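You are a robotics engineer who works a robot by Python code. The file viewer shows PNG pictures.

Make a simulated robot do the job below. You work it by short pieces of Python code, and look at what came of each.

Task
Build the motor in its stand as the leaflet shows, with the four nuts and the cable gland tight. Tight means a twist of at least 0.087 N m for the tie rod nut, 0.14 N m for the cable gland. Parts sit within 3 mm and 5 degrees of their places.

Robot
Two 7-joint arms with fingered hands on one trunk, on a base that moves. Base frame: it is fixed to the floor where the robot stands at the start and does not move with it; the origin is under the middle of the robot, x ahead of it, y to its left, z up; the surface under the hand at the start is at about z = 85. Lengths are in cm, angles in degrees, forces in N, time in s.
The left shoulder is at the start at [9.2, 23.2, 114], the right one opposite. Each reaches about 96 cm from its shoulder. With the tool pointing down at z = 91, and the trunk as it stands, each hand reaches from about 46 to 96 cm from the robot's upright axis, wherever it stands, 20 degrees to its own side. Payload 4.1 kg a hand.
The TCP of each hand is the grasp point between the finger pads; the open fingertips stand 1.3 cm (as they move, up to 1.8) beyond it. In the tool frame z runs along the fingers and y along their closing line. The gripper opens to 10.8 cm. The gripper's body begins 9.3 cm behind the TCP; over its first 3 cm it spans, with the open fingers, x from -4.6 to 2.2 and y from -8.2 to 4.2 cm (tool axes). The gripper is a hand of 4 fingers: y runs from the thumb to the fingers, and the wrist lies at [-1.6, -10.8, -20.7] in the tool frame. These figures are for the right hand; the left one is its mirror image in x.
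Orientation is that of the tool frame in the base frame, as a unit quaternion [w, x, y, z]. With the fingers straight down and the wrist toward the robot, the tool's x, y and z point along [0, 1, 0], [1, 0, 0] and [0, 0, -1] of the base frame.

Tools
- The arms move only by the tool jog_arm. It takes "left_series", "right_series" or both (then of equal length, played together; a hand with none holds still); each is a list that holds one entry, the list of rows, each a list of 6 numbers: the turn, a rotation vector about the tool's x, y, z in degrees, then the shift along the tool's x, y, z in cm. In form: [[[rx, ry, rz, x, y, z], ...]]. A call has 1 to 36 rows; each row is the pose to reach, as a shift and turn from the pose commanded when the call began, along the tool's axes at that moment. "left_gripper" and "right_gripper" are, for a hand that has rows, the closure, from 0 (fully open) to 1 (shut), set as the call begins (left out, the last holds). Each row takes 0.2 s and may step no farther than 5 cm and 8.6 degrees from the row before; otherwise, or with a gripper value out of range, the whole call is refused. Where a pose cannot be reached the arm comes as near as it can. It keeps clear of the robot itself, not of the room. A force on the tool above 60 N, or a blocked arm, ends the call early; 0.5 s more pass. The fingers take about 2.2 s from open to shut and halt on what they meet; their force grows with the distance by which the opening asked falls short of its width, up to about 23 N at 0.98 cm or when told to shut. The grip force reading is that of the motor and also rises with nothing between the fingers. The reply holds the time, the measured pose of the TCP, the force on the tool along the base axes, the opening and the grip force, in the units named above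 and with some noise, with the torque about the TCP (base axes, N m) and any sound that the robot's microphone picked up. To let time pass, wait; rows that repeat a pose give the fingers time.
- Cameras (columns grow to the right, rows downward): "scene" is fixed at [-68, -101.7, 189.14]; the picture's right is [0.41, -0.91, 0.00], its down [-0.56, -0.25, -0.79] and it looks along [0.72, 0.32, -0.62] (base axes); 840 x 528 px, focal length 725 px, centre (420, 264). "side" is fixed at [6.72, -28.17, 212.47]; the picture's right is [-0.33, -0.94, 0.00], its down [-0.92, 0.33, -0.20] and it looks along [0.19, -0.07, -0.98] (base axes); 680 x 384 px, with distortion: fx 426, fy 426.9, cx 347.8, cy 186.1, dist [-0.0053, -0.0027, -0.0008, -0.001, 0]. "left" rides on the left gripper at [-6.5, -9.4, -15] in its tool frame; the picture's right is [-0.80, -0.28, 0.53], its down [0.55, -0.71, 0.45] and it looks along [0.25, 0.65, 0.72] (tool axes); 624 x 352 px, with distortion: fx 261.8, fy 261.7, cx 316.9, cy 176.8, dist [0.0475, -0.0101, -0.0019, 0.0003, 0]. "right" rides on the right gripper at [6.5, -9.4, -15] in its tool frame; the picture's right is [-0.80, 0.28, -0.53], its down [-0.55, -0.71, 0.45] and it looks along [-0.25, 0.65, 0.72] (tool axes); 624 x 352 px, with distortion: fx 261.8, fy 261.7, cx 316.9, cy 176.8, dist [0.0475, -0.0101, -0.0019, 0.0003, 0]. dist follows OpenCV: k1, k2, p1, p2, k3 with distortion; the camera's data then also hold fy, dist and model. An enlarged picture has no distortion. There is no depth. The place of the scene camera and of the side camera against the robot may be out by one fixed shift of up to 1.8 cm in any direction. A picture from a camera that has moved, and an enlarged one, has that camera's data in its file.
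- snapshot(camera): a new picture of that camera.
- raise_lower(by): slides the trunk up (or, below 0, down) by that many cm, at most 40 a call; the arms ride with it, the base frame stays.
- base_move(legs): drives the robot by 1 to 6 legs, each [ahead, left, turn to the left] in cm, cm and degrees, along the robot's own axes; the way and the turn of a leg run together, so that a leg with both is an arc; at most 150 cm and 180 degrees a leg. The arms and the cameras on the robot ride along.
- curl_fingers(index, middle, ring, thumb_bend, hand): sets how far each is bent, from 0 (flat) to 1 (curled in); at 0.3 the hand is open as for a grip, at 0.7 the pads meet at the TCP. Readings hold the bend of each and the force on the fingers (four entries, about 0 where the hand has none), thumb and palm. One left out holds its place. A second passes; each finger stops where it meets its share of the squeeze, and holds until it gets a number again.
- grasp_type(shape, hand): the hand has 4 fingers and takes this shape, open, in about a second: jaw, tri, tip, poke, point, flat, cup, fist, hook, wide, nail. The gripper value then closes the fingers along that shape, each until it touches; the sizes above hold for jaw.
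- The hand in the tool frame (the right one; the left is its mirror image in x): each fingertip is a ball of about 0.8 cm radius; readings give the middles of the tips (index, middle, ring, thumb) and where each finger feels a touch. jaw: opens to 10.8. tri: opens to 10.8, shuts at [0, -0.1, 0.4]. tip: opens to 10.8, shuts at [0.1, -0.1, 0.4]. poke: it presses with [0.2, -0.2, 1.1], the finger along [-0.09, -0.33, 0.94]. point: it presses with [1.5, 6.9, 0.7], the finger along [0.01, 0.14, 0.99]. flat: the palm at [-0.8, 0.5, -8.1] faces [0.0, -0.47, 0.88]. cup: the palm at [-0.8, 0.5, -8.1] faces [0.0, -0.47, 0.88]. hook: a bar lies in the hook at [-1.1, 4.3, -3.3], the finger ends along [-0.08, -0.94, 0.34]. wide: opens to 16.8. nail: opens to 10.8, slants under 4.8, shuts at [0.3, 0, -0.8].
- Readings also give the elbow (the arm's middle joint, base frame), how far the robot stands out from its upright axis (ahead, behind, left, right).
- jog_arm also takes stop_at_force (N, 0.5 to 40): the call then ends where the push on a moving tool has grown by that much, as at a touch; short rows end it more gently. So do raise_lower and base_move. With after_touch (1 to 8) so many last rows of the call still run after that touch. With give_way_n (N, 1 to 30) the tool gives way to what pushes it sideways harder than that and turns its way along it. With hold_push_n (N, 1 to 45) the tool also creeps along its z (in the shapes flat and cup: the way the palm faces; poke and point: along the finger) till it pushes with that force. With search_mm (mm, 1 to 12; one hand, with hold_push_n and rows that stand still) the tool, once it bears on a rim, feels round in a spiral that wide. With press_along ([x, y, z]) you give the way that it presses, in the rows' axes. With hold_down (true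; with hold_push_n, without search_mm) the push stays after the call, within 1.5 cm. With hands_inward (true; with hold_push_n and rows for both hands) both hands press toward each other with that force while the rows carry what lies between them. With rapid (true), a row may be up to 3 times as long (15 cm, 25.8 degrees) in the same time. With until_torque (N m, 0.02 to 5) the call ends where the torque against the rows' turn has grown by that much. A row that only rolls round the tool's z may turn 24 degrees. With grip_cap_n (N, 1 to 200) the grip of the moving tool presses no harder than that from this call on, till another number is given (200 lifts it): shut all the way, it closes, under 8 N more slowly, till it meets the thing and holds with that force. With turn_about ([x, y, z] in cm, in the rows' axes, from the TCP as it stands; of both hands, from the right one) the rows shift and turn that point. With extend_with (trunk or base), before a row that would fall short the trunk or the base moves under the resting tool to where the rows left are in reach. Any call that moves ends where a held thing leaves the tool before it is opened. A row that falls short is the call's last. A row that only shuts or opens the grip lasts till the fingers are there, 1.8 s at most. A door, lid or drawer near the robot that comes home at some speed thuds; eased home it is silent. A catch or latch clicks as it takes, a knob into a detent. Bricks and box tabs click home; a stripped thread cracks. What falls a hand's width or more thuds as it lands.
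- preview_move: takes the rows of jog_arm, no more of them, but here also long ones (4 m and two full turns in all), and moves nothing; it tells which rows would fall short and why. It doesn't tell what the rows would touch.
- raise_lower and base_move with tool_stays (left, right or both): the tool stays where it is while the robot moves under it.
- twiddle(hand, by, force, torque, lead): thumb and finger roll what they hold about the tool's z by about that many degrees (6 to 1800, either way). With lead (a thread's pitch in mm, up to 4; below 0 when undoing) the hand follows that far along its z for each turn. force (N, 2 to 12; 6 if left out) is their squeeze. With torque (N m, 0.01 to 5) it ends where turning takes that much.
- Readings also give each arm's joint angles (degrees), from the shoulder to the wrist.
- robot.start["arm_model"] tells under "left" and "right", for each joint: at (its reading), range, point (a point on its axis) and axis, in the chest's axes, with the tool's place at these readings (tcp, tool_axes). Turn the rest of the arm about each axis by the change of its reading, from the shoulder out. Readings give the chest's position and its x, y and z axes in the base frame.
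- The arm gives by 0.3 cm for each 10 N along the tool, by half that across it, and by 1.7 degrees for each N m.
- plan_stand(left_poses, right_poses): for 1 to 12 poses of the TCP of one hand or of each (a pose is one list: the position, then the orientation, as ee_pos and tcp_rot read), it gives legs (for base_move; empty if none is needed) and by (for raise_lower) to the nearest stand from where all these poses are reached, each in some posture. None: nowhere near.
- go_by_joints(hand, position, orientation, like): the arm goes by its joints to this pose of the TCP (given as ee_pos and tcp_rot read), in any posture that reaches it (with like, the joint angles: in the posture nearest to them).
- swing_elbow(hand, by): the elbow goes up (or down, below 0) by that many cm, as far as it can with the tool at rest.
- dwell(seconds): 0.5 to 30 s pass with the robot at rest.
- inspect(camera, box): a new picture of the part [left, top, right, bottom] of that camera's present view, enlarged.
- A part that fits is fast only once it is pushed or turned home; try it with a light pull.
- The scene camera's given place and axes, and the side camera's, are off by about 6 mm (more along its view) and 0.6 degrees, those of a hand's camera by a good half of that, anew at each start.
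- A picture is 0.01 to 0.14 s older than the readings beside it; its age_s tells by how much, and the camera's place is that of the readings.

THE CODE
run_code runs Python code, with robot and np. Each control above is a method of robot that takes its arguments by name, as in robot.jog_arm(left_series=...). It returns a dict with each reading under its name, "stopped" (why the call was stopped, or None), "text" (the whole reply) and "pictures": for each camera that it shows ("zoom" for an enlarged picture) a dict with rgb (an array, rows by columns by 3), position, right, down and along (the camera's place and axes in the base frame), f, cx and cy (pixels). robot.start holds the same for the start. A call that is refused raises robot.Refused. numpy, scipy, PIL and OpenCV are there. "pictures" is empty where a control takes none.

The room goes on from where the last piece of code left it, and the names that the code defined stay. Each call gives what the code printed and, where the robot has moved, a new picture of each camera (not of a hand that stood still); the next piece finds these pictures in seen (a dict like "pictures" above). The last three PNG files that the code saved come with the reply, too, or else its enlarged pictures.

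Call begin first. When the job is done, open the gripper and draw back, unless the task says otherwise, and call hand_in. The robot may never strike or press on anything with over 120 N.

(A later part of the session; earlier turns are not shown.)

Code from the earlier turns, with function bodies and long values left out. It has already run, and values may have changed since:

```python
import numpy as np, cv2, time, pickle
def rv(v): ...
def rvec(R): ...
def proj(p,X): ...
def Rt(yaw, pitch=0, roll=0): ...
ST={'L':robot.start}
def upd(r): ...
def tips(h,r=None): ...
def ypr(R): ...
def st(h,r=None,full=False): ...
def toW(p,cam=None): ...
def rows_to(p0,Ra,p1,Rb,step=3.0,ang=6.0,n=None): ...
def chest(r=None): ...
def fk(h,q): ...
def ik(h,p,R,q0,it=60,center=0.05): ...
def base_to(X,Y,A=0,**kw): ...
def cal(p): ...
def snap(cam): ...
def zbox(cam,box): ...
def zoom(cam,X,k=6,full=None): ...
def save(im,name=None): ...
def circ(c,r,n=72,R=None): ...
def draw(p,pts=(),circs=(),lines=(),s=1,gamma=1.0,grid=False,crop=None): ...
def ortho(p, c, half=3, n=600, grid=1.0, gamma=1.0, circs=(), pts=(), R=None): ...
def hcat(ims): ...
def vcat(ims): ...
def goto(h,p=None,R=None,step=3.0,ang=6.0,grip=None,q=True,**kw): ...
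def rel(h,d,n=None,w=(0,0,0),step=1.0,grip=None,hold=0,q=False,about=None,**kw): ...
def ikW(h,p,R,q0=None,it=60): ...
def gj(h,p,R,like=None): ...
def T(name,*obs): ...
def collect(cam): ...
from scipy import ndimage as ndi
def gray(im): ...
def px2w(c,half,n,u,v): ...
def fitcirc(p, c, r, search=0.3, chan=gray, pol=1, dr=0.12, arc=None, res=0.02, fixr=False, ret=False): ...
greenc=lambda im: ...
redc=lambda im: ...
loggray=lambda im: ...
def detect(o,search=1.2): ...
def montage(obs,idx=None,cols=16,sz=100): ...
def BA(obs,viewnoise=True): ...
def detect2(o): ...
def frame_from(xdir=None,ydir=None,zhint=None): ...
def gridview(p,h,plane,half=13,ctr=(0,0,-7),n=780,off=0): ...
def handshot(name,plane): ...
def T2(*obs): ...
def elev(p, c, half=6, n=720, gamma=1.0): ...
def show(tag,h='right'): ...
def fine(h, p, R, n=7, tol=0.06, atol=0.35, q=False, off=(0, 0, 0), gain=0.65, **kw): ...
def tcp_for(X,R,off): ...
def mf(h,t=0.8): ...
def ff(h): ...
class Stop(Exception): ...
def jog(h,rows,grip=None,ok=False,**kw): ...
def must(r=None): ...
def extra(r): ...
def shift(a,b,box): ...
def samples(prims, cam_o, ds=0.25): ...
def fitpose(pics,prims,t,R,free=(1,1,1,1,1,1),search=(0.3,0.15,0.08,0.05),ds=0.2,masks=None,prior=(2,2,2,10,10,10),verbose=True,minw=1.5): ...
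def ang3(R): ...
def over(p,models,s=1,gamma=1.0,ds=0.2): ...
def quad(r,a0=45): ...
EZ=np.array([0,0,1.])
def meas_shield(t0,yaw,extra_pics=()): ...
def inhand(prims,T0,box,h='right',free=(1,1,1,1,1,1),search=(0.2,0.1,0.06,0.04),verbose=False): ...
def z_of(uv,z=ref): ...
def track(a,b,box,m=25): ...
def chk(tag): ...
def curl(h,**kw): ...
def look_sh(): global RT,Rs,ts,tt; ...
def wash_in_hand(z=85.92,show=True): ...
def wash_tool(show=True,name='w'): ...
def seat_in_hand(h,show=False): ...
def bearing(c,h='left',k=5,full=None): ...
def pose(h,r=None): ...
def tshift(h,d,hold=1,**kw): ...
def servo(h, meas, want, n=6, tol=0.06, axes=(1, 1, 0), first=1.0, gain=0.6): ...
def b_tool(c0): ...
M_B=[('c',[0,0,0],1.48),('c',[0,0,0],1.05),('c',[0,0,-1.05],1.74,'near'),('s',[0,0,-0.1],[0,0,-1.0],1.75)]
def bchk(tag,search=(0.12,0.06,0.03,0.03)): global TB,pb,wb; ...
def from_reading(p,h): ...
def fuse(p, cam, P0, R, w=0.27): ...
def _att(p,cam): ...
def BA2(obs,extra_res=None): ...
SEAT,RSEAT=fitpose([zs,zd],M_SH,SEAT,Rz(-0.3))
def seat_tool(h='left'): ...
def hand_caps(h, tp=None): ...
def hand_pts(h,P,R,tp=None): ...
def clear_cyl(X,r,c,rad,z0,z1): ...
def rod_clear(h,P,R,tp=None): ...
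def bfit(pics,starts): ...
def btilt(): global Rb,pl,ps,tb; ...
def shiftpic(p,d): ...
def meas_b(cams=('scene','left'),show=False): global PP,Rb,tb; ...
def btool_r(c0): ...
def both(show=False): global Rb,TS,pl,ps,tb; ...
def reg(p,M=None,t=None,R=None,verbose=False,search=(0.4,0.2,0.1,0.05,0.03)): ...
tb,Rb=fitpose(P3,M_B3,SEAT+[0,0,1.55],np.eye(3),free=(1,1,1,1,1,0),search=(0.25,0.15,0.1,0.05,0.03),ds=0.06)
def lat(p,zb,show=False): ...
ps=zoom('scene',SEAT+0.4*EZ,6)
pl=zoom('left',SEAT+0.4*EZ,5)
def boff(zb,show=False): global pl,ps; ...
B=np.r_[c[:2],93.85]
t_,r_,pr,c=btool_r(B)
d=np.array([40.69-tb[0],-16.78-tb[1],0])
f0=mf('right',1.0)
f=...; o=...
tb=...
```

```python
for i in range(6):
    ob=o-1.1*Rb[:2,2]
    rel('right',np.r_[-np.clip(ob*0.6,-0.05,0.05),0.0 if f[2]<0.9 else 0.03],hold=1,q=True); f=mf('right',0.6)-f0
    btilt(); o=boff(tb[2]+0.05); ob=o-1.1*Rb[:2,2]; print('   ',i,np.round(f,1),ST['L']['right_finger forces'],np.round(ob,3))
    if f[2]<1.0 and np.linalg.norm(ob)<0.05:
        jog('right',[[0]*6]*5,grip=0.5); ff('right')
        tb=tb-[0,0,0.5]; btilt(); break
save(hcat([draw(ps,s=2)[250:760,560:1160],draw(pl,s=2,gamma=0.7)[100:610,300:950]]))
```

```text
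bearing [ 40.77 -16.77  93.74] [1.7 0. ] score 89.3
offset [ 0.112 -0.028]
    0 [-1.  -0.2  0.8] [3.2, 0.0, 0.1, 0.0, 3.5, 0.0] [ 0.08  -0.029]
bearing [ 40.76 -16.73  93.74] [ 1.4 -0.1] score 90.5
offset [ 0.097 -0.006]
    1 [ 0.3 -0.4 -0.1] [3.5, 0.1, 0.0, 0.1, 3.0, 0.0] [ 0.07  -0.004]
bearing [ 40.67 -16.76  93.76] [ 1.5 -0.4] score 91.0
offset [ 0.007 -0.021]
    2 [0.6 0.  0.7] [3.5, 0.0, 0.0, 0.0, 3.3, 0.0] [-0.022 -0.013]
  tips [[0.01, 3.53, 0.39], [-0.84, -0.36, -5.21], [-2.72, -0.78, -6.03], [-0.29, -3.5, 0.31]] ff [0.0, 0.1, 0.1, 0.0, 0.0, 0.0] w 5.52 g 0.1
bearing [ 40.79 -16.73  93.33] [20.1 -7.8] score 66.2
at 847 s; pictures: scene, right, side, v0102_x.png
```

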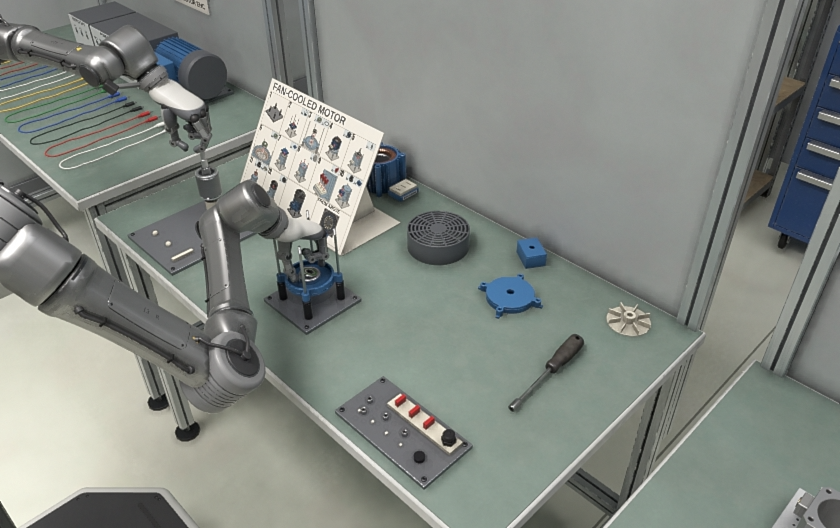

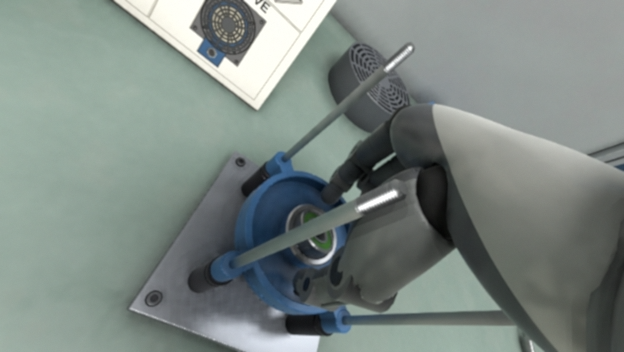

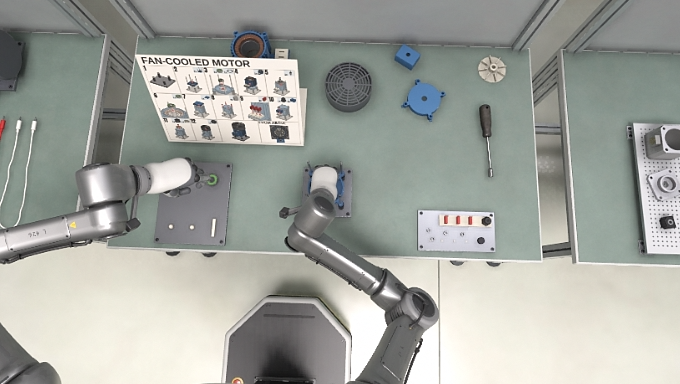

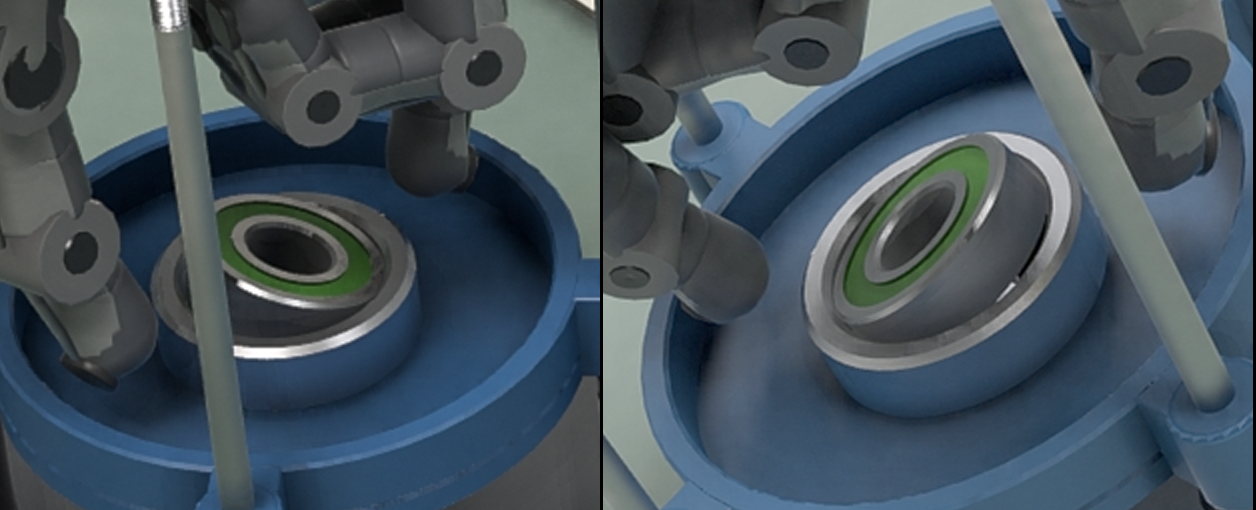

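```python
rel('right',[0,0,2.2],step=0.6,hold=1,q=True)
jog('right',[[0]*6]*5,grip=0.8,grip_cap_n=200); ff('right'); btilt()
HO=np.array([0.1,0.03,0])
ix=np.array([0.05,1.8,0.45])
n=Rb[:,2]; u=-np.r_[n[:2],0]/np.linalg.norm(n[:2]); e=np.cross(np.cross(n,u),n); e/=np.linalg.norm(e)
C0=tb+HO+1.5*e+0.8*n; print(C0,u)
for yaw in (-15,-10,-5,0,5):
    print(yaw,[np.round(min(rod_clear('right',tcp_for(C0+dd,Rt(yaw,0,roll),ix),Rt(yaw,0,roll)).min() for dd in (EZ*1.5,u*0.8-EZ*0.4,u*0.8-EZ*1.3)),2) for roll in (0,-3,-5,-7)])
```

```text
tips [[0.06, 1.85, 0.35], [-0.88, -0.37, -5.07], [-2.72, -0.78, -6.03], [-0.09, -1.86, 0.29]] ff [0.1, 0.0, 0.1, 0.0, 0.1, 0.0] w 2.43 g 0.1
bearing [ 40.86 -16.83  93.22] [20.4 -7.5] score 70.9
[ 39.935 -16.42   94.518] [-0.936  0.351 -0.   ]
-15 [np.float64(0.45), np.float64(-0.0), np.float64(-0.4), np.float64(-0.81)]
-10 [np.float64(0.41), np.float64(0.28), np.float64(-0.12), np.float64(-0.51)]
-5 [np.float64(0.21), np.float64(0.55), np.float64(0.15), np.float64(-0.25)]
0 [np.float64(-0.02), np.float64(0.58), np.float64(0.38), np.float64(-0.01)]
5 [np.float64(-0.29), np.float64(0.32), np.float64(0.59), np.float64(0.2)]
at 850 s; pictures: scene, right, side, 2004_zoom.png, 2006_zoom.png
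```

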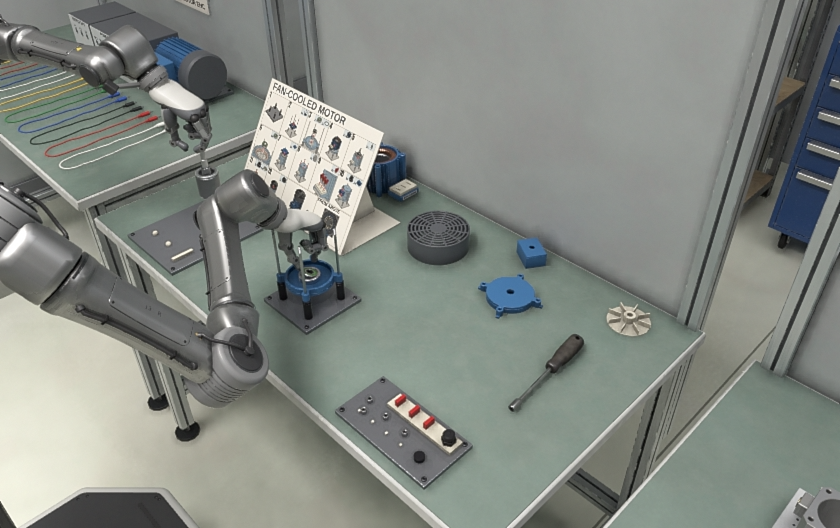

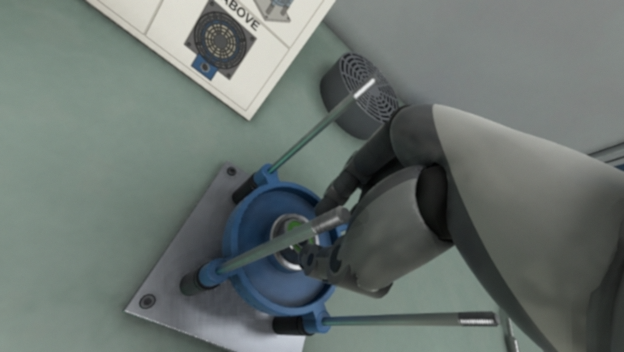

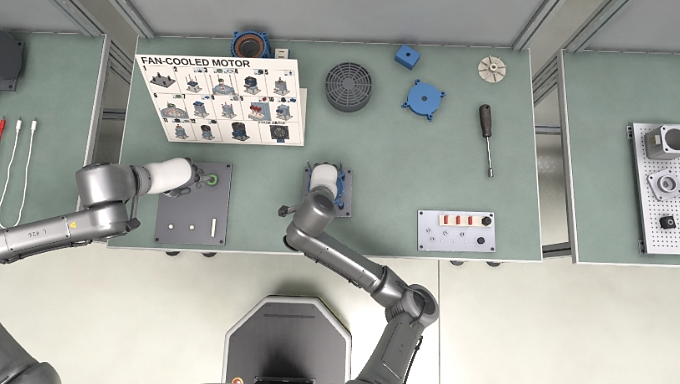

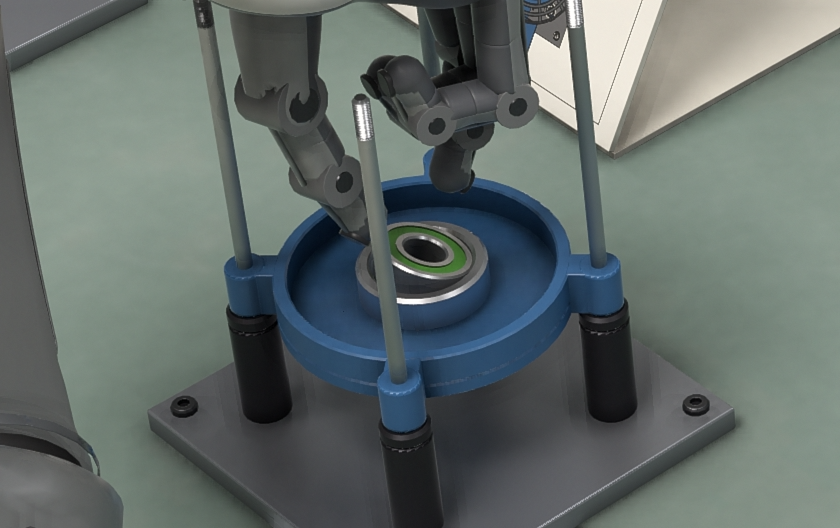

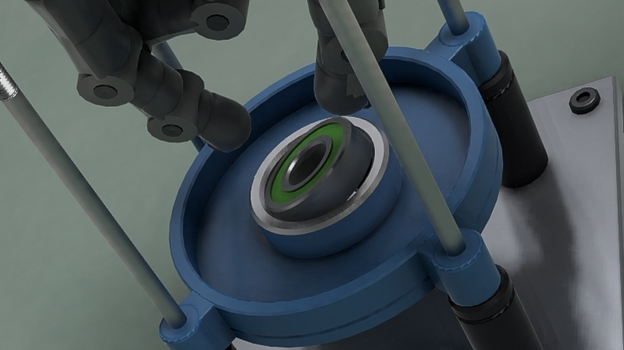

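```python
RIM=np.array([40.84,-16.85,92.56])
from scipy.optimize import minimize
def regrim(p):
    c1,r1,e1=fitcirc(p,RIM,4.67,search=0.5,chan=loggray,pol=1,dr=0.1); return shiftpic(p,np.r_[(RIM-c1)[:2],0])
def btilt(q=False):
    global tb,Rb,ps,pl
    ps=regrim(zoom('scene',SEAT,6)); pl=regrim(zoom('left',SEAT,5))
    G=[ndi.gaussian_filter(np.clip(greenc(p['rgb']).astype(np.float32),0,25),0.7) for p in (ps,pl)]
    def smp(g,p,t,r,R):
        U=proj(p,circ(t,r,120,R)); return ndi.map_coordinates(g,[U[:,1],U[:,0]],order=1,mode='nearest')
    def score(x,d):
        t=x[:3]; R=rv([x[3]*20,x[4]*20,0]); s=0
        for g,p in zip(G,(ps,pl)):
            s+=(smp(g,p,t,1.46-d,R)-smp(g,p,t,1.46+d,R)).mean()+(smp(g,p,t,1.06+d,R)-smp(g,p,t,1.06-d,R)).mean()
        return -s
    best=None
    for w in(1,0.5,0.0):
        for dz in(0,-0.4):
            x=np.r_[tb+[0,0,dz],rvec(Rb)[:2]*w/20]
            for d,sx in((0.16,0.15),(0.05,0.04)):
                m=minimize(score,x,args=(d,),method='Nelder-Mead',options=dict(xatol=0.004,fatol=0.02,initial_simplex=np.vstack([x,x+np.eye(5)*sx]))); x=m.x
            if best is None or m.fun<best.fun: best=m
    x=best.x; tb=x[:3]; Rb=rv([x[3]*20,x[4]*20,0]); n=Rb[:,2]; th=np.degrees(np.arccos(n[2])); u=-np.r_[n[:2],0]/np.linalg.norm(n[:2]); e=np.cross(np.cross(n,u),n); e/=np.linalg.norm(e)
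    cn=tb+1.75*e-1.1*n-RIM
    if not q: print('bearing',np.round(tb-[RIM[0],RIM[1],0],2),'tilt %.1f hi az %.0f'%(th,np.degrees(np.arctan2(u[1],u[0]))),'corner r %.2f z %.2f'%(np.hypot(*cn[:2]),cn[2]+RIM[2]),'sc %.0f'%-best.fun)
    return n,u,e
def bshow(): save(hcat([over(ps,[(M_B,tb,Rb)],s=2)[250:760,560:1160],over(pl,[(M_B,tb,Rb)],s=2,gamma=0.7)[100:610,300:950]]))
n,u,e=btilt(); n,u,e=btilt()
RP=Rt(-2,0,-3); HO=np.array([-0.03,0.08,0])
C0=tb+HO+1.5*e+0.8*n; print(C0)
fine('right',C0+EZ*0.9,RP,off=ix,tol=0.08)
f0=mf('right',1.0)
rel('right',-EZ*0.8,step=0.2,hold=1,q=True)
for i in range(8):
    rel('right',-n*0.1,hold=1,q=True); f=mf('right',0.5)-f0; print(i,np.round(f,1),np.round(tips('right')[0],2),end=' '); btilt()
    if np.linalg.norm(f)>2.5: break
print(extra(ST['L'])); bshow()
```

```text
bearing [ 0.17 -0.09 93.22] tilt 21.8 hi az 159 corner r 1.84 z 92.85 sc 42
bearing [ 0.18 -0.09 93.22] tilt 21.8 hi az 159 corner r 1.84 z 92.85 sc 41
[ 39.962 -16.474  94.522]
fine 2 err [-0.06 -0.03 -0.02] R p [ 38.1  -16.46  95.85] ypr [-2.3  0.  -2.9] F [-0.   0.4 -1.4] T [-0.    0.01  0.  ] w 2.43 g 0.1 stop: None
0 [ 0.4 -0.1  0.6] [ 39.82 -16.5   94.61] bearing [ 0.16 -0.08 93.23] tilt 21.9 hi az 160 corner r 1.85 z 92.86 sc 28
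1 [ 0.7 -1.1  2.2] [ 39.95 -16.46  94.51] bearing [ 0.17 -0.08 93.22] tilt 21.6 hi az 160 corner r 1.85 z 92.85 sc 28
right_touch: [[0.26, 2.11, 1.38], -, -, -]
at 856 s; pictures: scene, right, side, v0103_x.png
```

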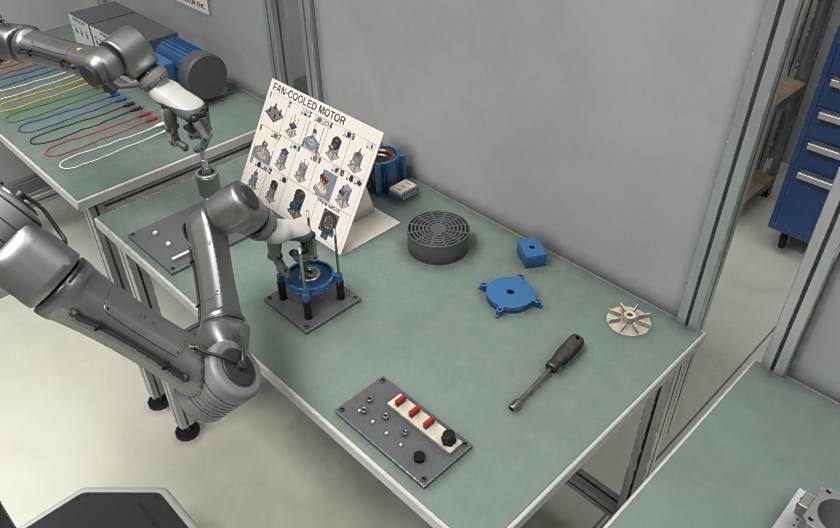

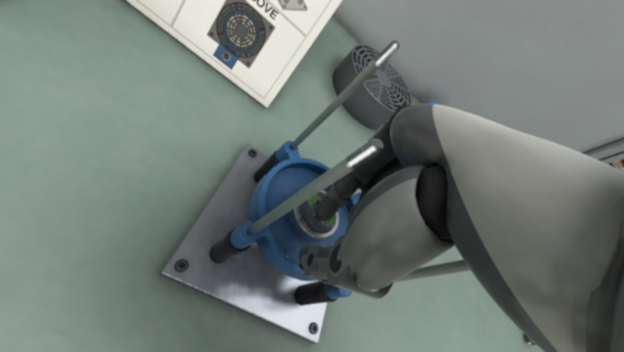

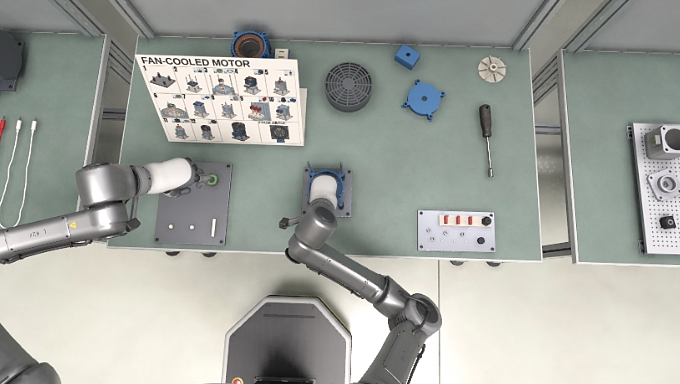

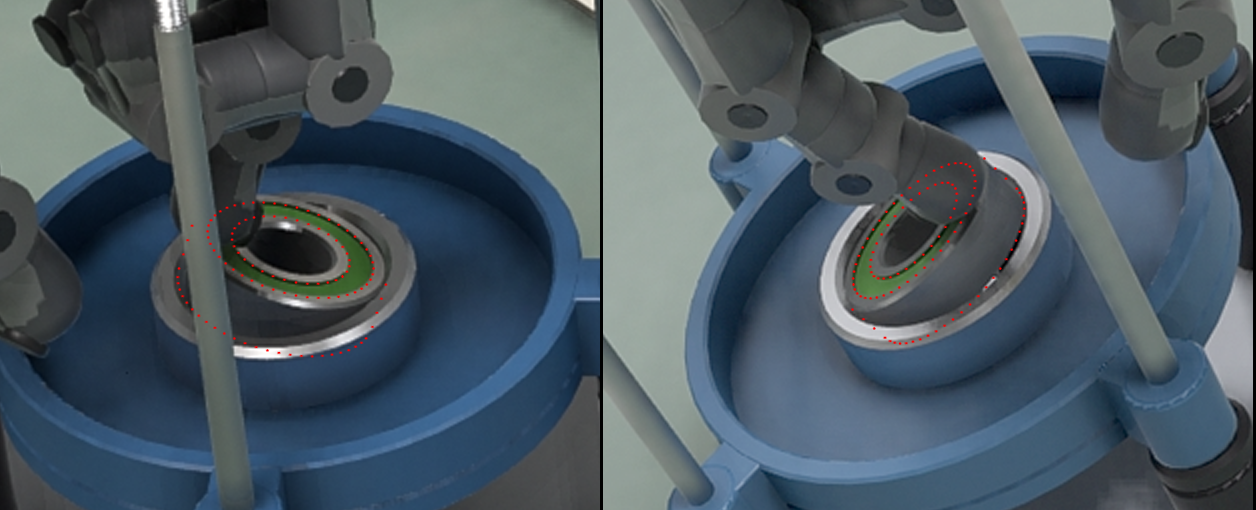

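```python
nl=np.array([0.2,2.11,1.38])
rel('right',EZ*0.6,hold=1,q=True)
n,u,e=btilt()
N0=tb+HO+1.58*e
fine('right',N0+EZ*0.4,RP,off=nl,tol=0.07)
for i in range(10):
    rel('right',-EZ*0.1,hold=1,q=True); f=mf('right',0.5)-f0
    if np.linalg.norm(f)>3.0: break
P,R=pose('right'); print(i,np.round(f,1),np.round(P+R@nl-HO-[RIM[0],RIM[1],0],2),extra(ST['L'])); btilt()
for i in range(6):
    rel('right',u*0.08+EZ*np.clip((f[2]-3.5)*0.03,-0.05,0.05),hold=1,q=True); f=mf('right',0.5)-f0; P,R=pose('right'); print(i,np.round(f,1),np.round(P+R@nl-HO-[RIM[0],RIM[1],0],2),end=' '); n,u_,e=btilt()
    if np.linalg.norm(f)>9 or np.linalg.norm(f)<0.7 or n[2]>0.993: break
print(extra(ST['L'])); bshow()
```

```text
bearing [ 0.17 -0.09 93.22] tilt 21.6 hi az 160 corner r 1.84 z 92.84 sc 34
fine 1 err [ 0.03 -0.02 -0.01] R p [ 37.52 -16.43  95.58] ypr [-2.3  0.  -3.1] F [-0.8  0.6  0.1] T [-0.01 -0.    0.01] w 2.44 g 0.0 stop: None
9 [-1.9  0.1  4.2] [-1.34  0.56 93.44] right_touch: [[0.34, 2.24, 1.16], -, -, -]
bearing [ 0.18 -0.02 93.14] tilt 19.9 hi az -179 corner r 1.85 z 92.70 sc 33
0 [-1.7  0.3  4.2] [-1.35  0.55 93.43] bearing [ 0.18 -0.02 93.14] tilt 19.9 hi az -178 corner r 1.84 z 92.70 sc 33
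1 [-2.4  0.3  4.2] [-1.43  0.45 93.36] bearing [ 0.18 -0.02 93.14] tilt 19.9 hi az -178 corner r 1.84 z 92.70 sc 34
2 [-1.  -0.4  1.8] [-1.48  0.57 93.36] bearing [ 0.18 -0.02 93.14] tilt 20.0 hi az -178 corner r 1.84 z 92.71 sc 35
3 [-0.2  0.2  1.7] [-1.52  0.57 93.32] bearing [ 0.17 -0.02 93.15] tilt 20.0 hi az -178 corner r 1.85 z 92.71 sc 35
4 [-0.1  0.1  0.8] [-1.6   0.59 93.1 ] bearing [ 0.17 -0.03 93.15] tilt 20.0 hi az -179 corner r 1.85 z 92.71 sc 35
5 [0.4 0.3 0.6] [-1.65  0.6  93.19] bearing [ 0.17 -0.02 93.15] tilt 20.2 hi az -179 corner r 1.85 z 92.72 sc 36
at 875 s; pictures: scene, right, side, v0104_x.png
```

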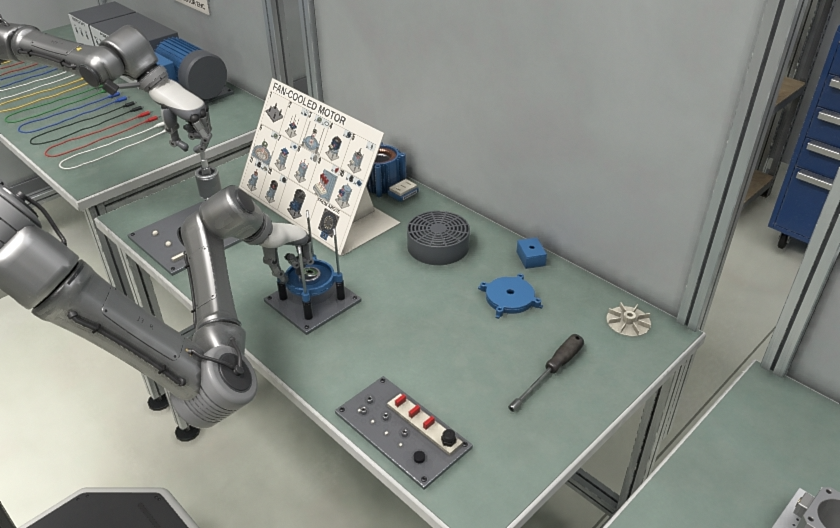

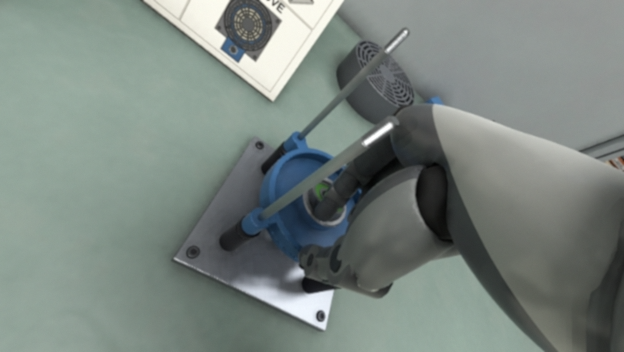

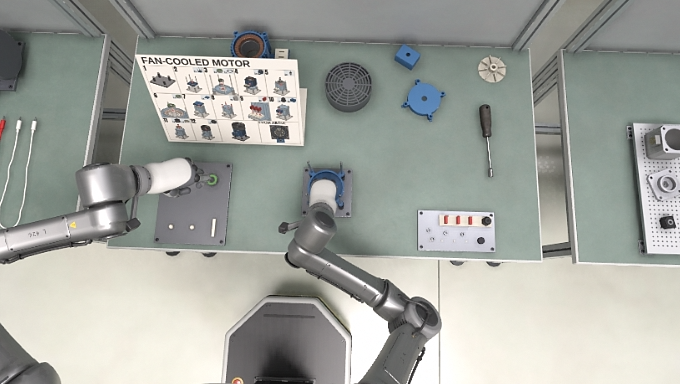

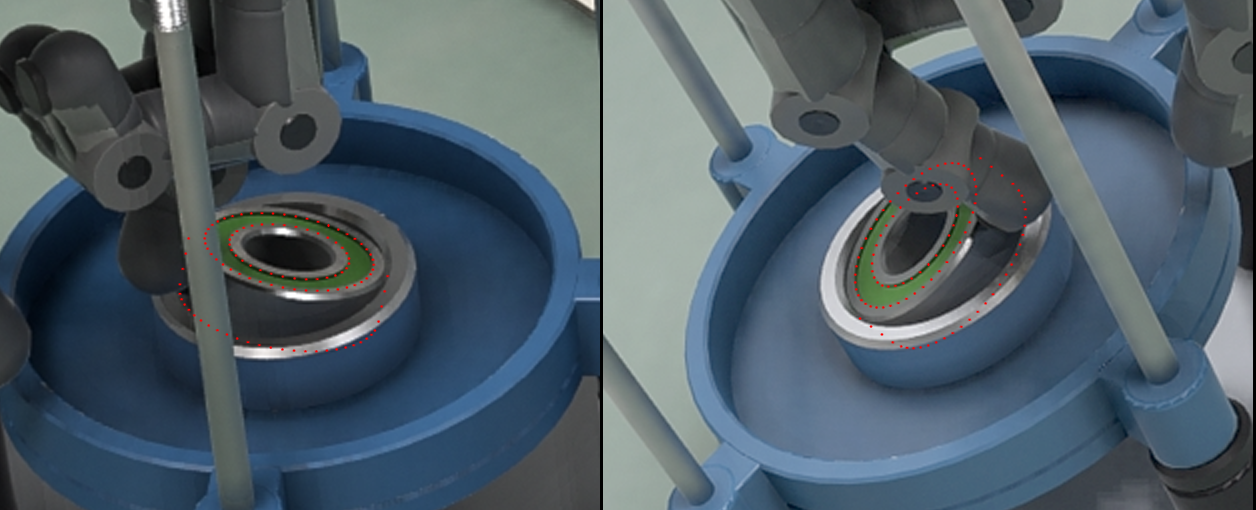

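```python
rel('right',[-0.2,0,0.1],hold=1,q=True); rel('right',[0,0,2.2],step=0.6,hold=1,q=True); btilt()
jog('right',[[0]*6]*3,grip=0.88,grip_cap_n=4); ff('right'); print(ST['L']['right_bend'])
for b in (0.62,0.64,0.66,0.68,0.70):
    r=upd(robot.curl_fingers(hand='right',thumb_bend=b)); print(b,r['right_fingertips'],r['right_bend'],r['right_finger forces'])
r=upd(robot.curl_fingers(hand='right',thumb_bend=0.62)); print(r['right_fingertips'],r['right_bend'])
```

```text
bearing [ 0.18 -0.03 93.15] tilt 20.0 hi az -179 corner r 1.84 z 92.71 sc 41
  tips [[-0.02, 1.44, 0.42], [-0.91, -0.42, -5.17], [-2.72, -0.78, -6.03], [0.08, -1.49, 0.3]] ff [0.0, 0.0, 0.0, 0.1, 0.1, 0.0] w 1.25 g 0.1
[0.65, 0.94, 0.95, 0.65]
0.62 [[-0.02, 1.44, 0.42], [-0.86, -0.37, -5.13], [-2.72, -0.78, -6.03], [-0.09, -1.88, 0.31]] [0.65, 0.93, 0.95, 0.63] [0.0, 0.0, 0.0, 0.0, 0.1, 0.1]
0.64 [[-0.02, 1.44, 0.42], [-0.86, -0.37, -5.13], [-2.72, -0.78, -6.03], [0.02, -1.73, 0.37]] [0.65, 0.93, 0.95, 0.64] [0.1, 0.0, 0.0, 0.0, 0.0, 0.0]
0.66 [[-0.02, 1.44, 0.42], [-0.86, -0.37, -5.13], [-2.72, -0.78, -6.03], [-0.05, -1.38, 0.32]] [0.65, 0.93, 0.95, 0.66] [0.0, 0.0, 0.1, 0.1, 0.0, 0.0]
0.68 [[-0.02, 1.44, 0.42], [-0.86, -0.37, -5.13], [-2.72, -0.78, -6.03], [0.14, -1.08, 0.32]] [0.65, 0.93, 0.95, 0.68] [0.0, 0.0, 0.1, 0.0, 0.0, 0.0]
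0.7 [[-0.02, 1.44, 0.42], [-0.86, -0.37, -5.13], [-2.72, -0.78, -6.03], [0.11, -0.94, 0.29]] [0.65, 0.93, 0.95, 0.7] [0.0, 0.0, 0.1, 0.0, 0.0, 0.1]
[[-0.02, 1.44, 0.42], [-0.86, -0.37, -5.13], [-2.72, -0.78, -6.03], [-0.01, -1.73, 0.39]] [0.65, 0.93, 0.95, 0.64]
at 884 s; pictures: scene, right, side, 2103_zoom.png, 2105_zoom.png
```

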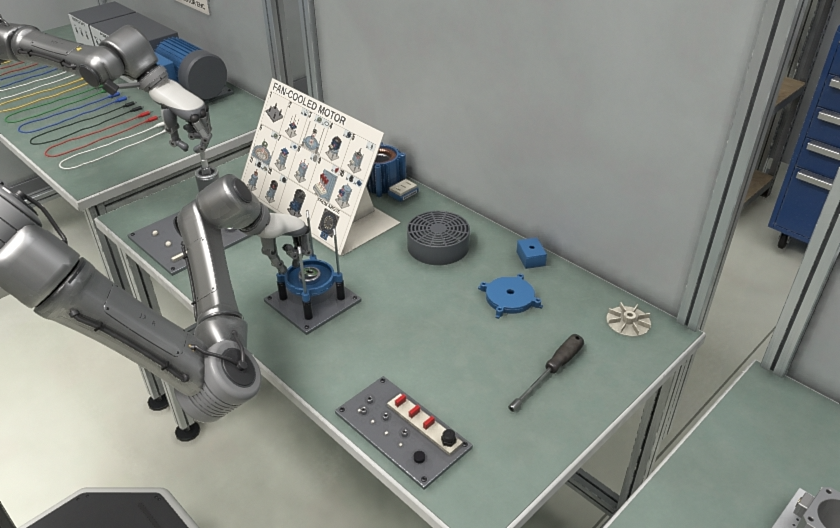

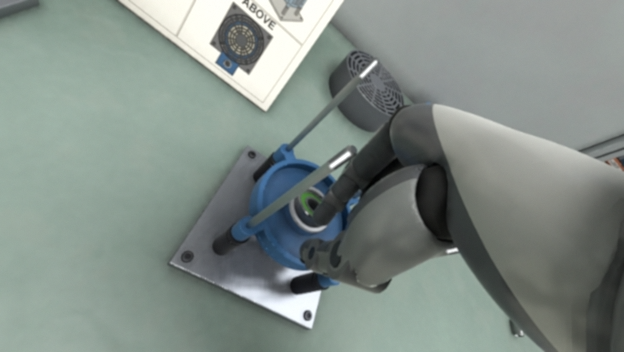

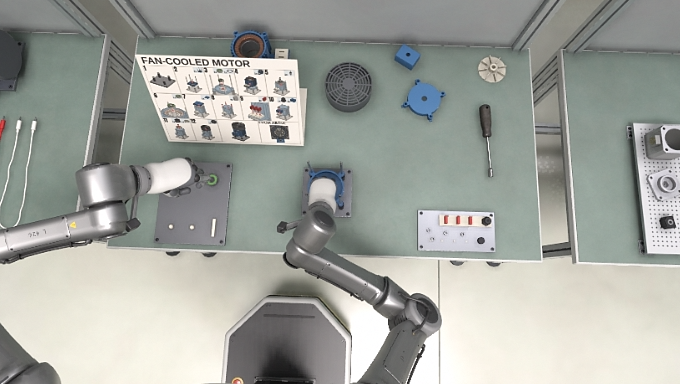

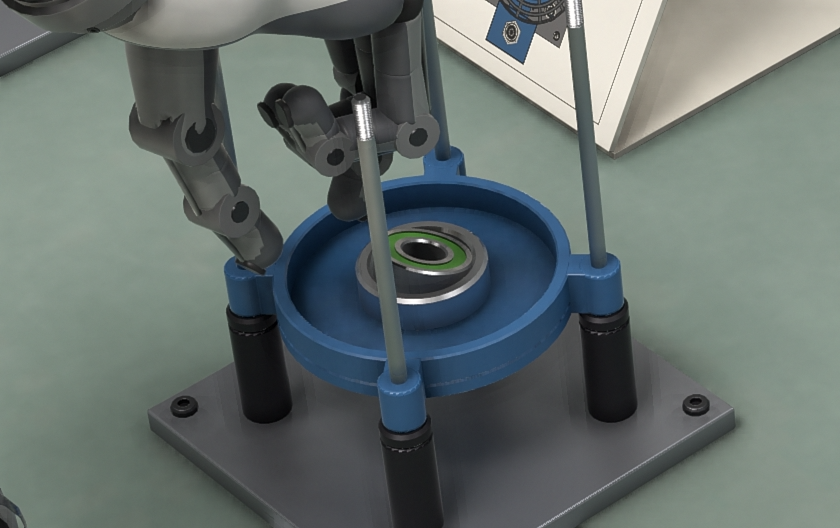

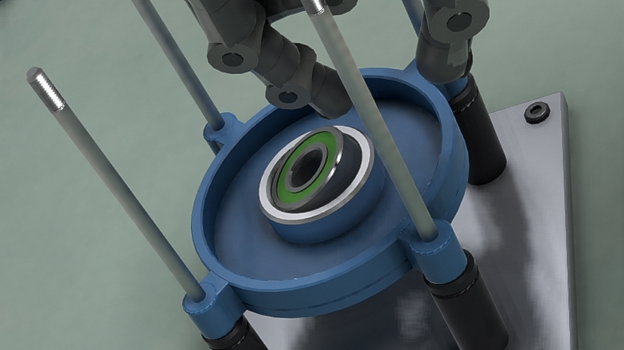

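```python
r=upd(robot.curl_fingers(hand='right',index=0.69,thumb_bend=0.61)); print(r['right_fingertips'],r['right_bend'])
ix=np.array(r['right_fingertips'][0]); n,u,e=btilt()
C0=tb+HO+0.55*n; print(C0,rod_clear('right',tcp_for(C0,RP,ix),RP))
fine('right',C0+[0,0,1.6],RP,off=ix,tol=0.1)
fine('right',C0+[0.1,0,0.6],RP,off=ix,tol=0.07)
f0=mf('right',1.0)
def ixp():
    P,R=pose('right'); return np.round(P+R@ix-HO-[RIM[0],RIM[1],0],2)
for i in range(8):
    rel('right',[-0.02,0,-0.1],hold=1,q=True); f=mf('right',0.5)-f0
    if np.linalg.norm(f)>1.2: break
print(i,np.round(f,1),ixp(),extra(ST['L'])); btilt()
for i in range(16):
    fh=np.linalg.norm(f[:2]); dy=np.clip(f[1]*0.02,-0.04,0.04)
    d=[-0.08,dy,0.0] if fh<3.0 and f[2]<0.5*fh+0.9 else [0.0,dy,0.07]
    rel('right',d,hold=1,q=True); f=mf('right',0.5)-f0; print(i,np.round(d,2),np.round(f,1),ixp(),end=' '); n,u,e=btilt()
    if np.linalg.norm(f)>7 or n[2]>np.cos(np.radians(8)) or np.hypot(*(tb+1.75*e-1.1*n-RIM)[:2])>2.0: break
print(extra(ST['L'])); bshow()
```

```text
[[0.45, 1.17, 0.37], [-0.86, -0.37, -5.13], [-2.72, -0.78, -6.03], [-0.05, -2.07, 0.29]] [0.68, 0.93, 0.95, 0.61]
bearing [ 0.18 -0.03 93.15] tilt 20.0 hi az -179 corner r 1.84 z 92.71 sc 42
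[ 41.176 -16.797  93.663] [2.127 1.426 0.224 0.762]
fine 2 err [-0.03  0.06 -0.05] R p [ 39.96 -17.12  95.61] ypr [-2.3 -0.1 -3.1] F [ 0.5  0.1 -0.7] T [-0.01  0.02 -0.01] w 1.65 g 0.1 stop: None
fine 7 err [-0.    0.23 -0.14] R p [ 40.09 -16.96  94.51] ypr [-1.8  0.1 -2.8] F [ 0.3 -0.2  0.4] T [-0.   -0.02 -0.04] w 1.65 g 0.1 stop: None
7 [ 0.  -2.9  2.1] [ 0.36  0.01 93.54] right_touch: [[1.09, 1.08, 0.77], -, -, -]
bearing [ 0.18  0.07 93.21] tilt 21.6 hi az -166 corner r 1.84 z 92.83 sc 35
0 [-0.08 -0.04  0.  ] [ 0.4 -2.2  2.3] [ 0.33 -0.   93.53] bearing [ 0.18  0.06 93.21] tilt 21.6 hi az -166 corner r 1.84 z 92.83 sc 36
1 [ 0.   -0.04  0.07] [ 0.5 -2.1  0.3] [ 0.4  -0.12 93.43] bearing [ 0.18  0.07 93.22] tilt 21.6 hi az -166 corner r 1.84 z 92.84 sc 35
2 [-0.08 -0.04  0.  ] [ 0.3 -0.7  0.5] [ 0.32 -0.19 93.56] bearing [ 0.18  0.05 93.21] tilt 21.4 hi az -168 corner r 1.85 z 92.82 sc 36
3 [-0.08 -0.01  0.  ] [ 0.9 -0.7  0.4] [ 0.25 -0.16 93.63] bearing [ 0.17  0.03 93.18] tilt 20.9 hi az -174 corner r 1.85 z 92.78 sc 37
4 [-0.08 -0.01  0.  ] [ 1.5 -1.6  1. ] [ 0.06 -0.1  93.61] bearing [ 0.17  0.06 93.21] tilt 21.4 hi az -167 corner r 1.85 z 92.83 sc 36
5 [-0.08 -0.03  0.  ] [ 1.  -1.9  1.6] [ 0.08  0.03 93.68] bearing [ 0.17  0.06 93.21] tilt 21.6 hi az -167 corner r 1.85 z 92.83 sc 35
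6 [-0.08 -0.04  0.  ] [ 0.6 -0.9  0.5] [-0.03 -0.19 93.55] bearing [ 0.16  0.07 93.23] tilt 22.3 hi az -165 corner r 1.87 z 92.88 sc 34
7 [-0.08 -0.02  0.  ] [ 1.1 -0.9  0.4] [-0.16 -0.2  93.61] bearing [ 0.13  0.05 93.23] tilt 22.4 hi az -167 corner r 1.90 z 92.88 sc 35
8 [-0.08 -0.02  0.  ] [ 1.4 -0.2  0. ] [-0.24 -0.18 93.44] bearing [ 0.13  0.05 93.23] tilt 22.6 hi az -167 corner r 1.90 z 92.89 sc 34
9 [-0.08 -0.    0.  ] [ 1.4 -0.6 -0.3] [-0.31 -0.21 93.55] bearing [ 0.1   0.05 93.27] tilt 22.8 hi az -166 corner r 1.93 z 92.93 sc 32
10 [-0.08 -0.01  0.  ] [ 0.6 -0.9 -0.1] [-0.32 -0.2  93.54] bearing [ 0.11  0.05 93.25] tilt 23.2 hi az -166 corner r 1.92 z 92.92 sc 33
11 [-0.08 -0.02  0.  ] [ 1.2 -1.1  0.5] [-0.48 -0.15 93.48] bearing [ 0.08  0.05 93.28] tilt 22.8 hi az -165 corner r 1.95 z 92.95 sc 32
12 [-0.08 -0.02  0.  ] [ 1.  -0.3 -0. ] [-0.57 -0.38 93.56] bearing [ 0.05  0.03 93.34] tilt 22.3 hi az -165 corner r 1.98 z 92.98 sc 32
13 [-0.08 -0.01  0.  ] [ 0.9 -0.8 -0.1] [-0.64 -0.37 93.56] bearing [ 0.02  0.02 93.34] tilt 24.3 hi az -160 corner r 2.03 z 93.06 sc 30
right_touch: [[1.01, 1.55, 0.64], -, -, -]
at 916 s; pictures: scene, right, side, v0105_x.png
```

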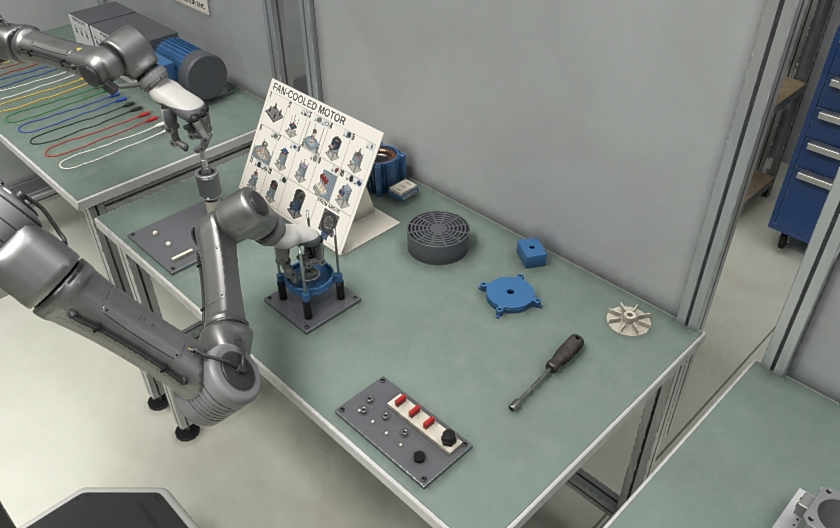

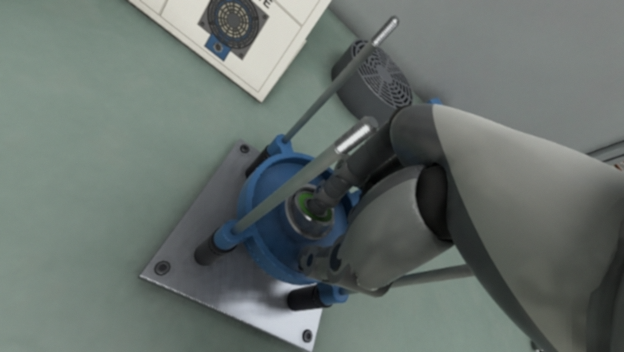

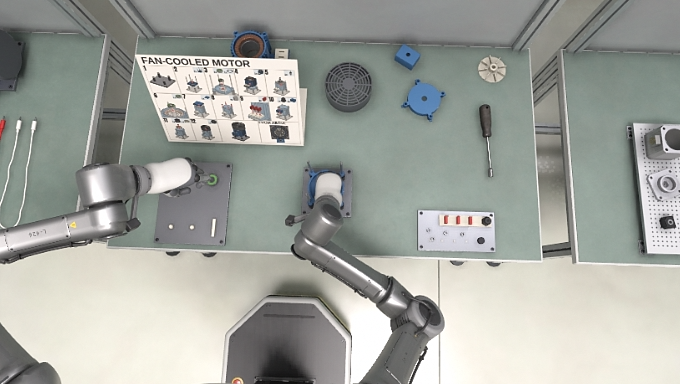

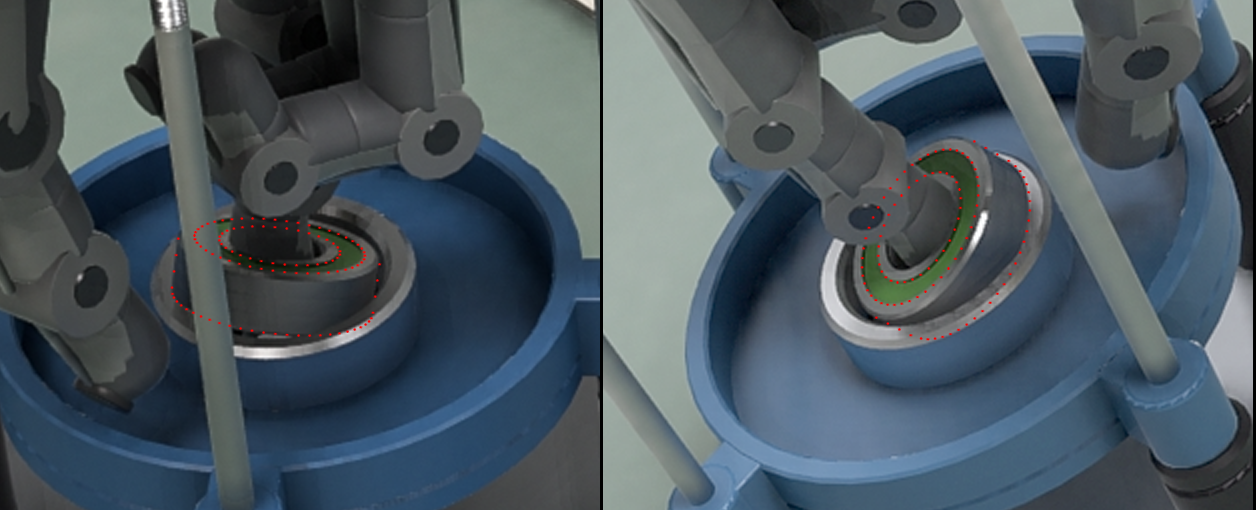

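```python
ff('right'); print(ST['L']['right_bend'],np.round(tips('right')[0]-HO-[RIM[0],RIM[1],0],2))
for i in range(8):
    d=[0.0,np.clip(f[1]*0.03,-0.04,0.04),0.08]
    rel('right',d,hold=1,q=True); f=mf('right',0.5)-f0; print(i,np.round(f,1),np.round(tips('right')[0]-HO-[RIM[0],RIM[1],0],2),ST['L']['right_finger forces'][0],end=' '); n,u,e=btilt()
    if np.linalg.norm(f)>7 or n[2]>np.cos(np.radians(8)): break
print(extra(ST['L'])); ff('right'); bshow()
```

```text
tips [[0.81, 1.74, 0.75], [-0.86, -0.37, -5.13], [-2.72, -0.78, -6.03], [-0.06, -1.97, 0.36]] ff [2.0, 0.1, 0.0, 0.0, 0.0, 0.0] w 2.39 g 0.7
[0.59, 0.93, 0.95, 0.62] [-0.06 -0.04 93.16]
0 [ 0.1 -0.3 -0.3] [-0.08  0.06 93.22] 1.9 bearing [-0.01  0.07 93.45] tilt 22.6 hi az -154 corner r 2.02 z 93.10 sc 31
1 [ 0.5 -0.1 -0.7] [-0.05  0.01 93.42] 1.2 bearing [-0.04  0.05 93.51] tilt 21.3 hi az -151 corner r 2.04 z 93.12 sc 31
2 [ 0.1 -0.  -1. ] [-0.05  0.01 93.42] 1.2 bearing [-0.05  0.05 93.51] tilt 21.3 hi az -151 corner r 2.05 z 93.12 sc 32
3 [ 0.2 -0.2 -0.4] [-0.12  0.07 93.46] 1.2 bearing [-0.08  0.09 93.61] tilt 20.8 hi az -142 corner r 2.04 z 93.20 sc 32
4 [ 0.2  0.1 -0.3] [-0.05 -0.04 93.57] 0.5 bearing [-0.1  -0.   93.54] tilt 22.8 hi az -150 corner r 2.13 z 93.20 sc 31
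5 [ 0.5 -0.6  0.1] [-0.07 -0.01 93.58] 0.8 bearing [-0.11 -0.   93.54] tilt 22.8 hi az -150 corner r 2.14 z 93.20 sc 32
6 [ 1.  -0.4  0.1] [-0.15  0.13 93.69] 1.0 bearing [-0.13 -0.02 93.54] tilt 23.5 hi az -151 corner r 2.16 z 93.23 sc 32
7 [0.5 0.4 0. ] [-0.1   0.11 93.74] 0.4 bearing [-0.12 -0.02 93.54] tilt 23.3 hi az -151 corner r 2.16 z 93.22 sc 31

  tips [[0.81, 1.74, 0.75], [-0.86, -0.37, -5.13], [-2.72, -0.78, -6.03], [-0.06, -1.97, 0.36]] ff [0.4, 0.0, 0.0, 0.1, 0.0, 0.0] w 2.34 g 0.2
at 924 s; pictures: scene, right, side, v0106_x.png
```

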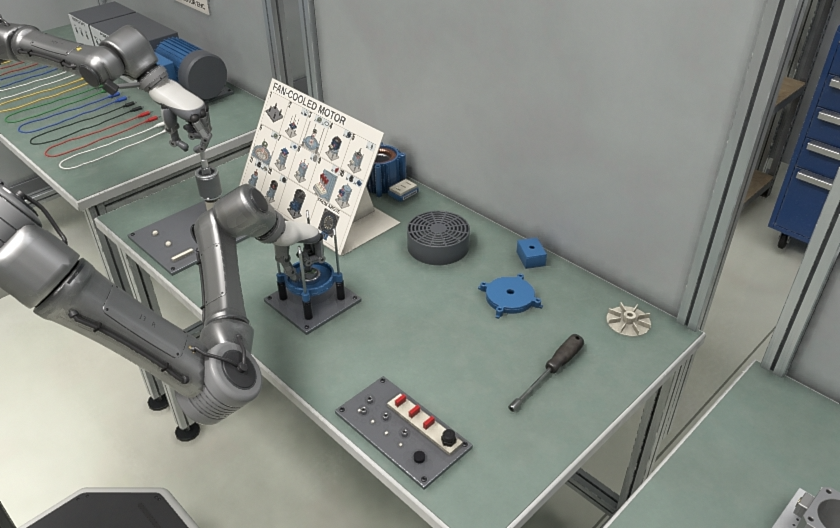

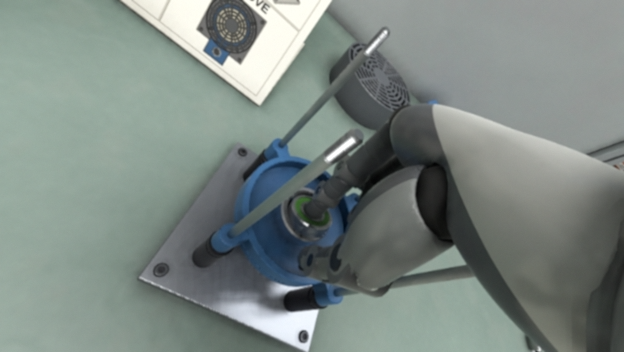

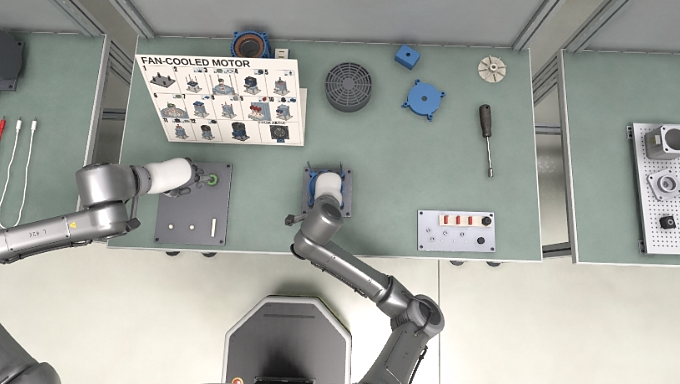

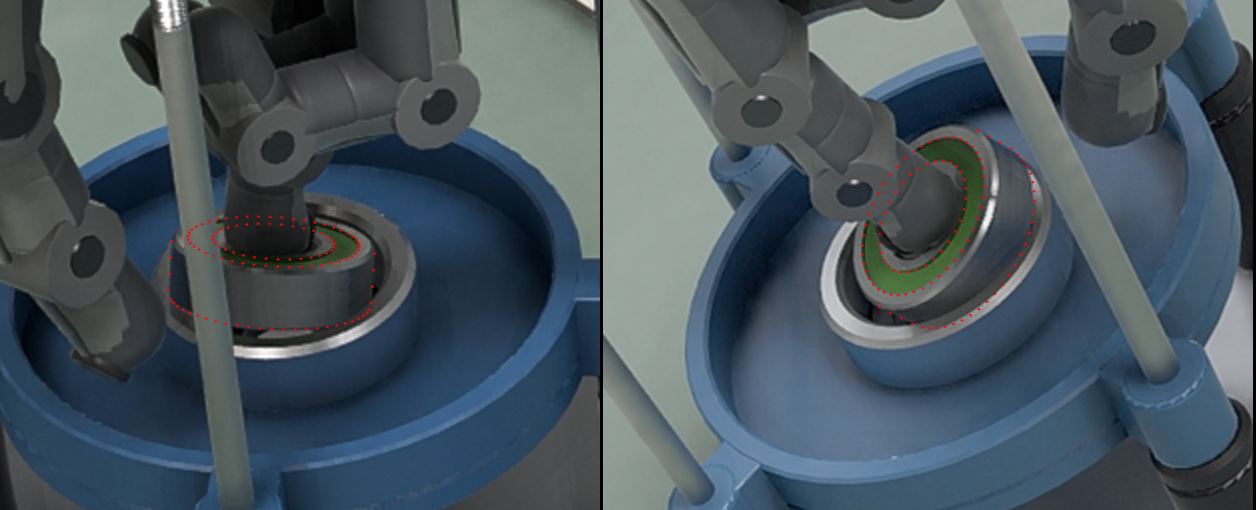

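```python
rel('right',[0.5,0.1,1.3],step=0.2,hold=1,q=True); btilt()
rel('right',[0,0,0.8],hold=1,q=True)
r=upd(robot.grasp_type(shape='tip',hand='right')) if False else None
jog('right',[[0]*6]*6,grip=0.8,grip_cap_n=200); ff('right'); print(ST['L']['right_bend'])
n,u,e=btilt(); bshow()
```

```text
bearing [-0.04  0.37 93.47] tilt 41.5 hi az -148 corner r 1.91 z 93.80 sc 26
  tips [[-0.02, 1.8, 0.31], [-0.86, -0.37, -5.13], [-2.72, -0.78, -6.03], [-0.11, -2.0, 0.33]] ff [0.0, 0.0, 0.1, 0.1, 0.0, 0.0] w 2.07 g 0.1
[0.62, 0.93, 0.95, 0.63]
bearing [-0.06  0.41 93.51] tilt 41.7 hi az -148 corner r 1.91 z 93.85 sc 30
at 929 s; pictures: scene, right, side, v0107_x.png
```

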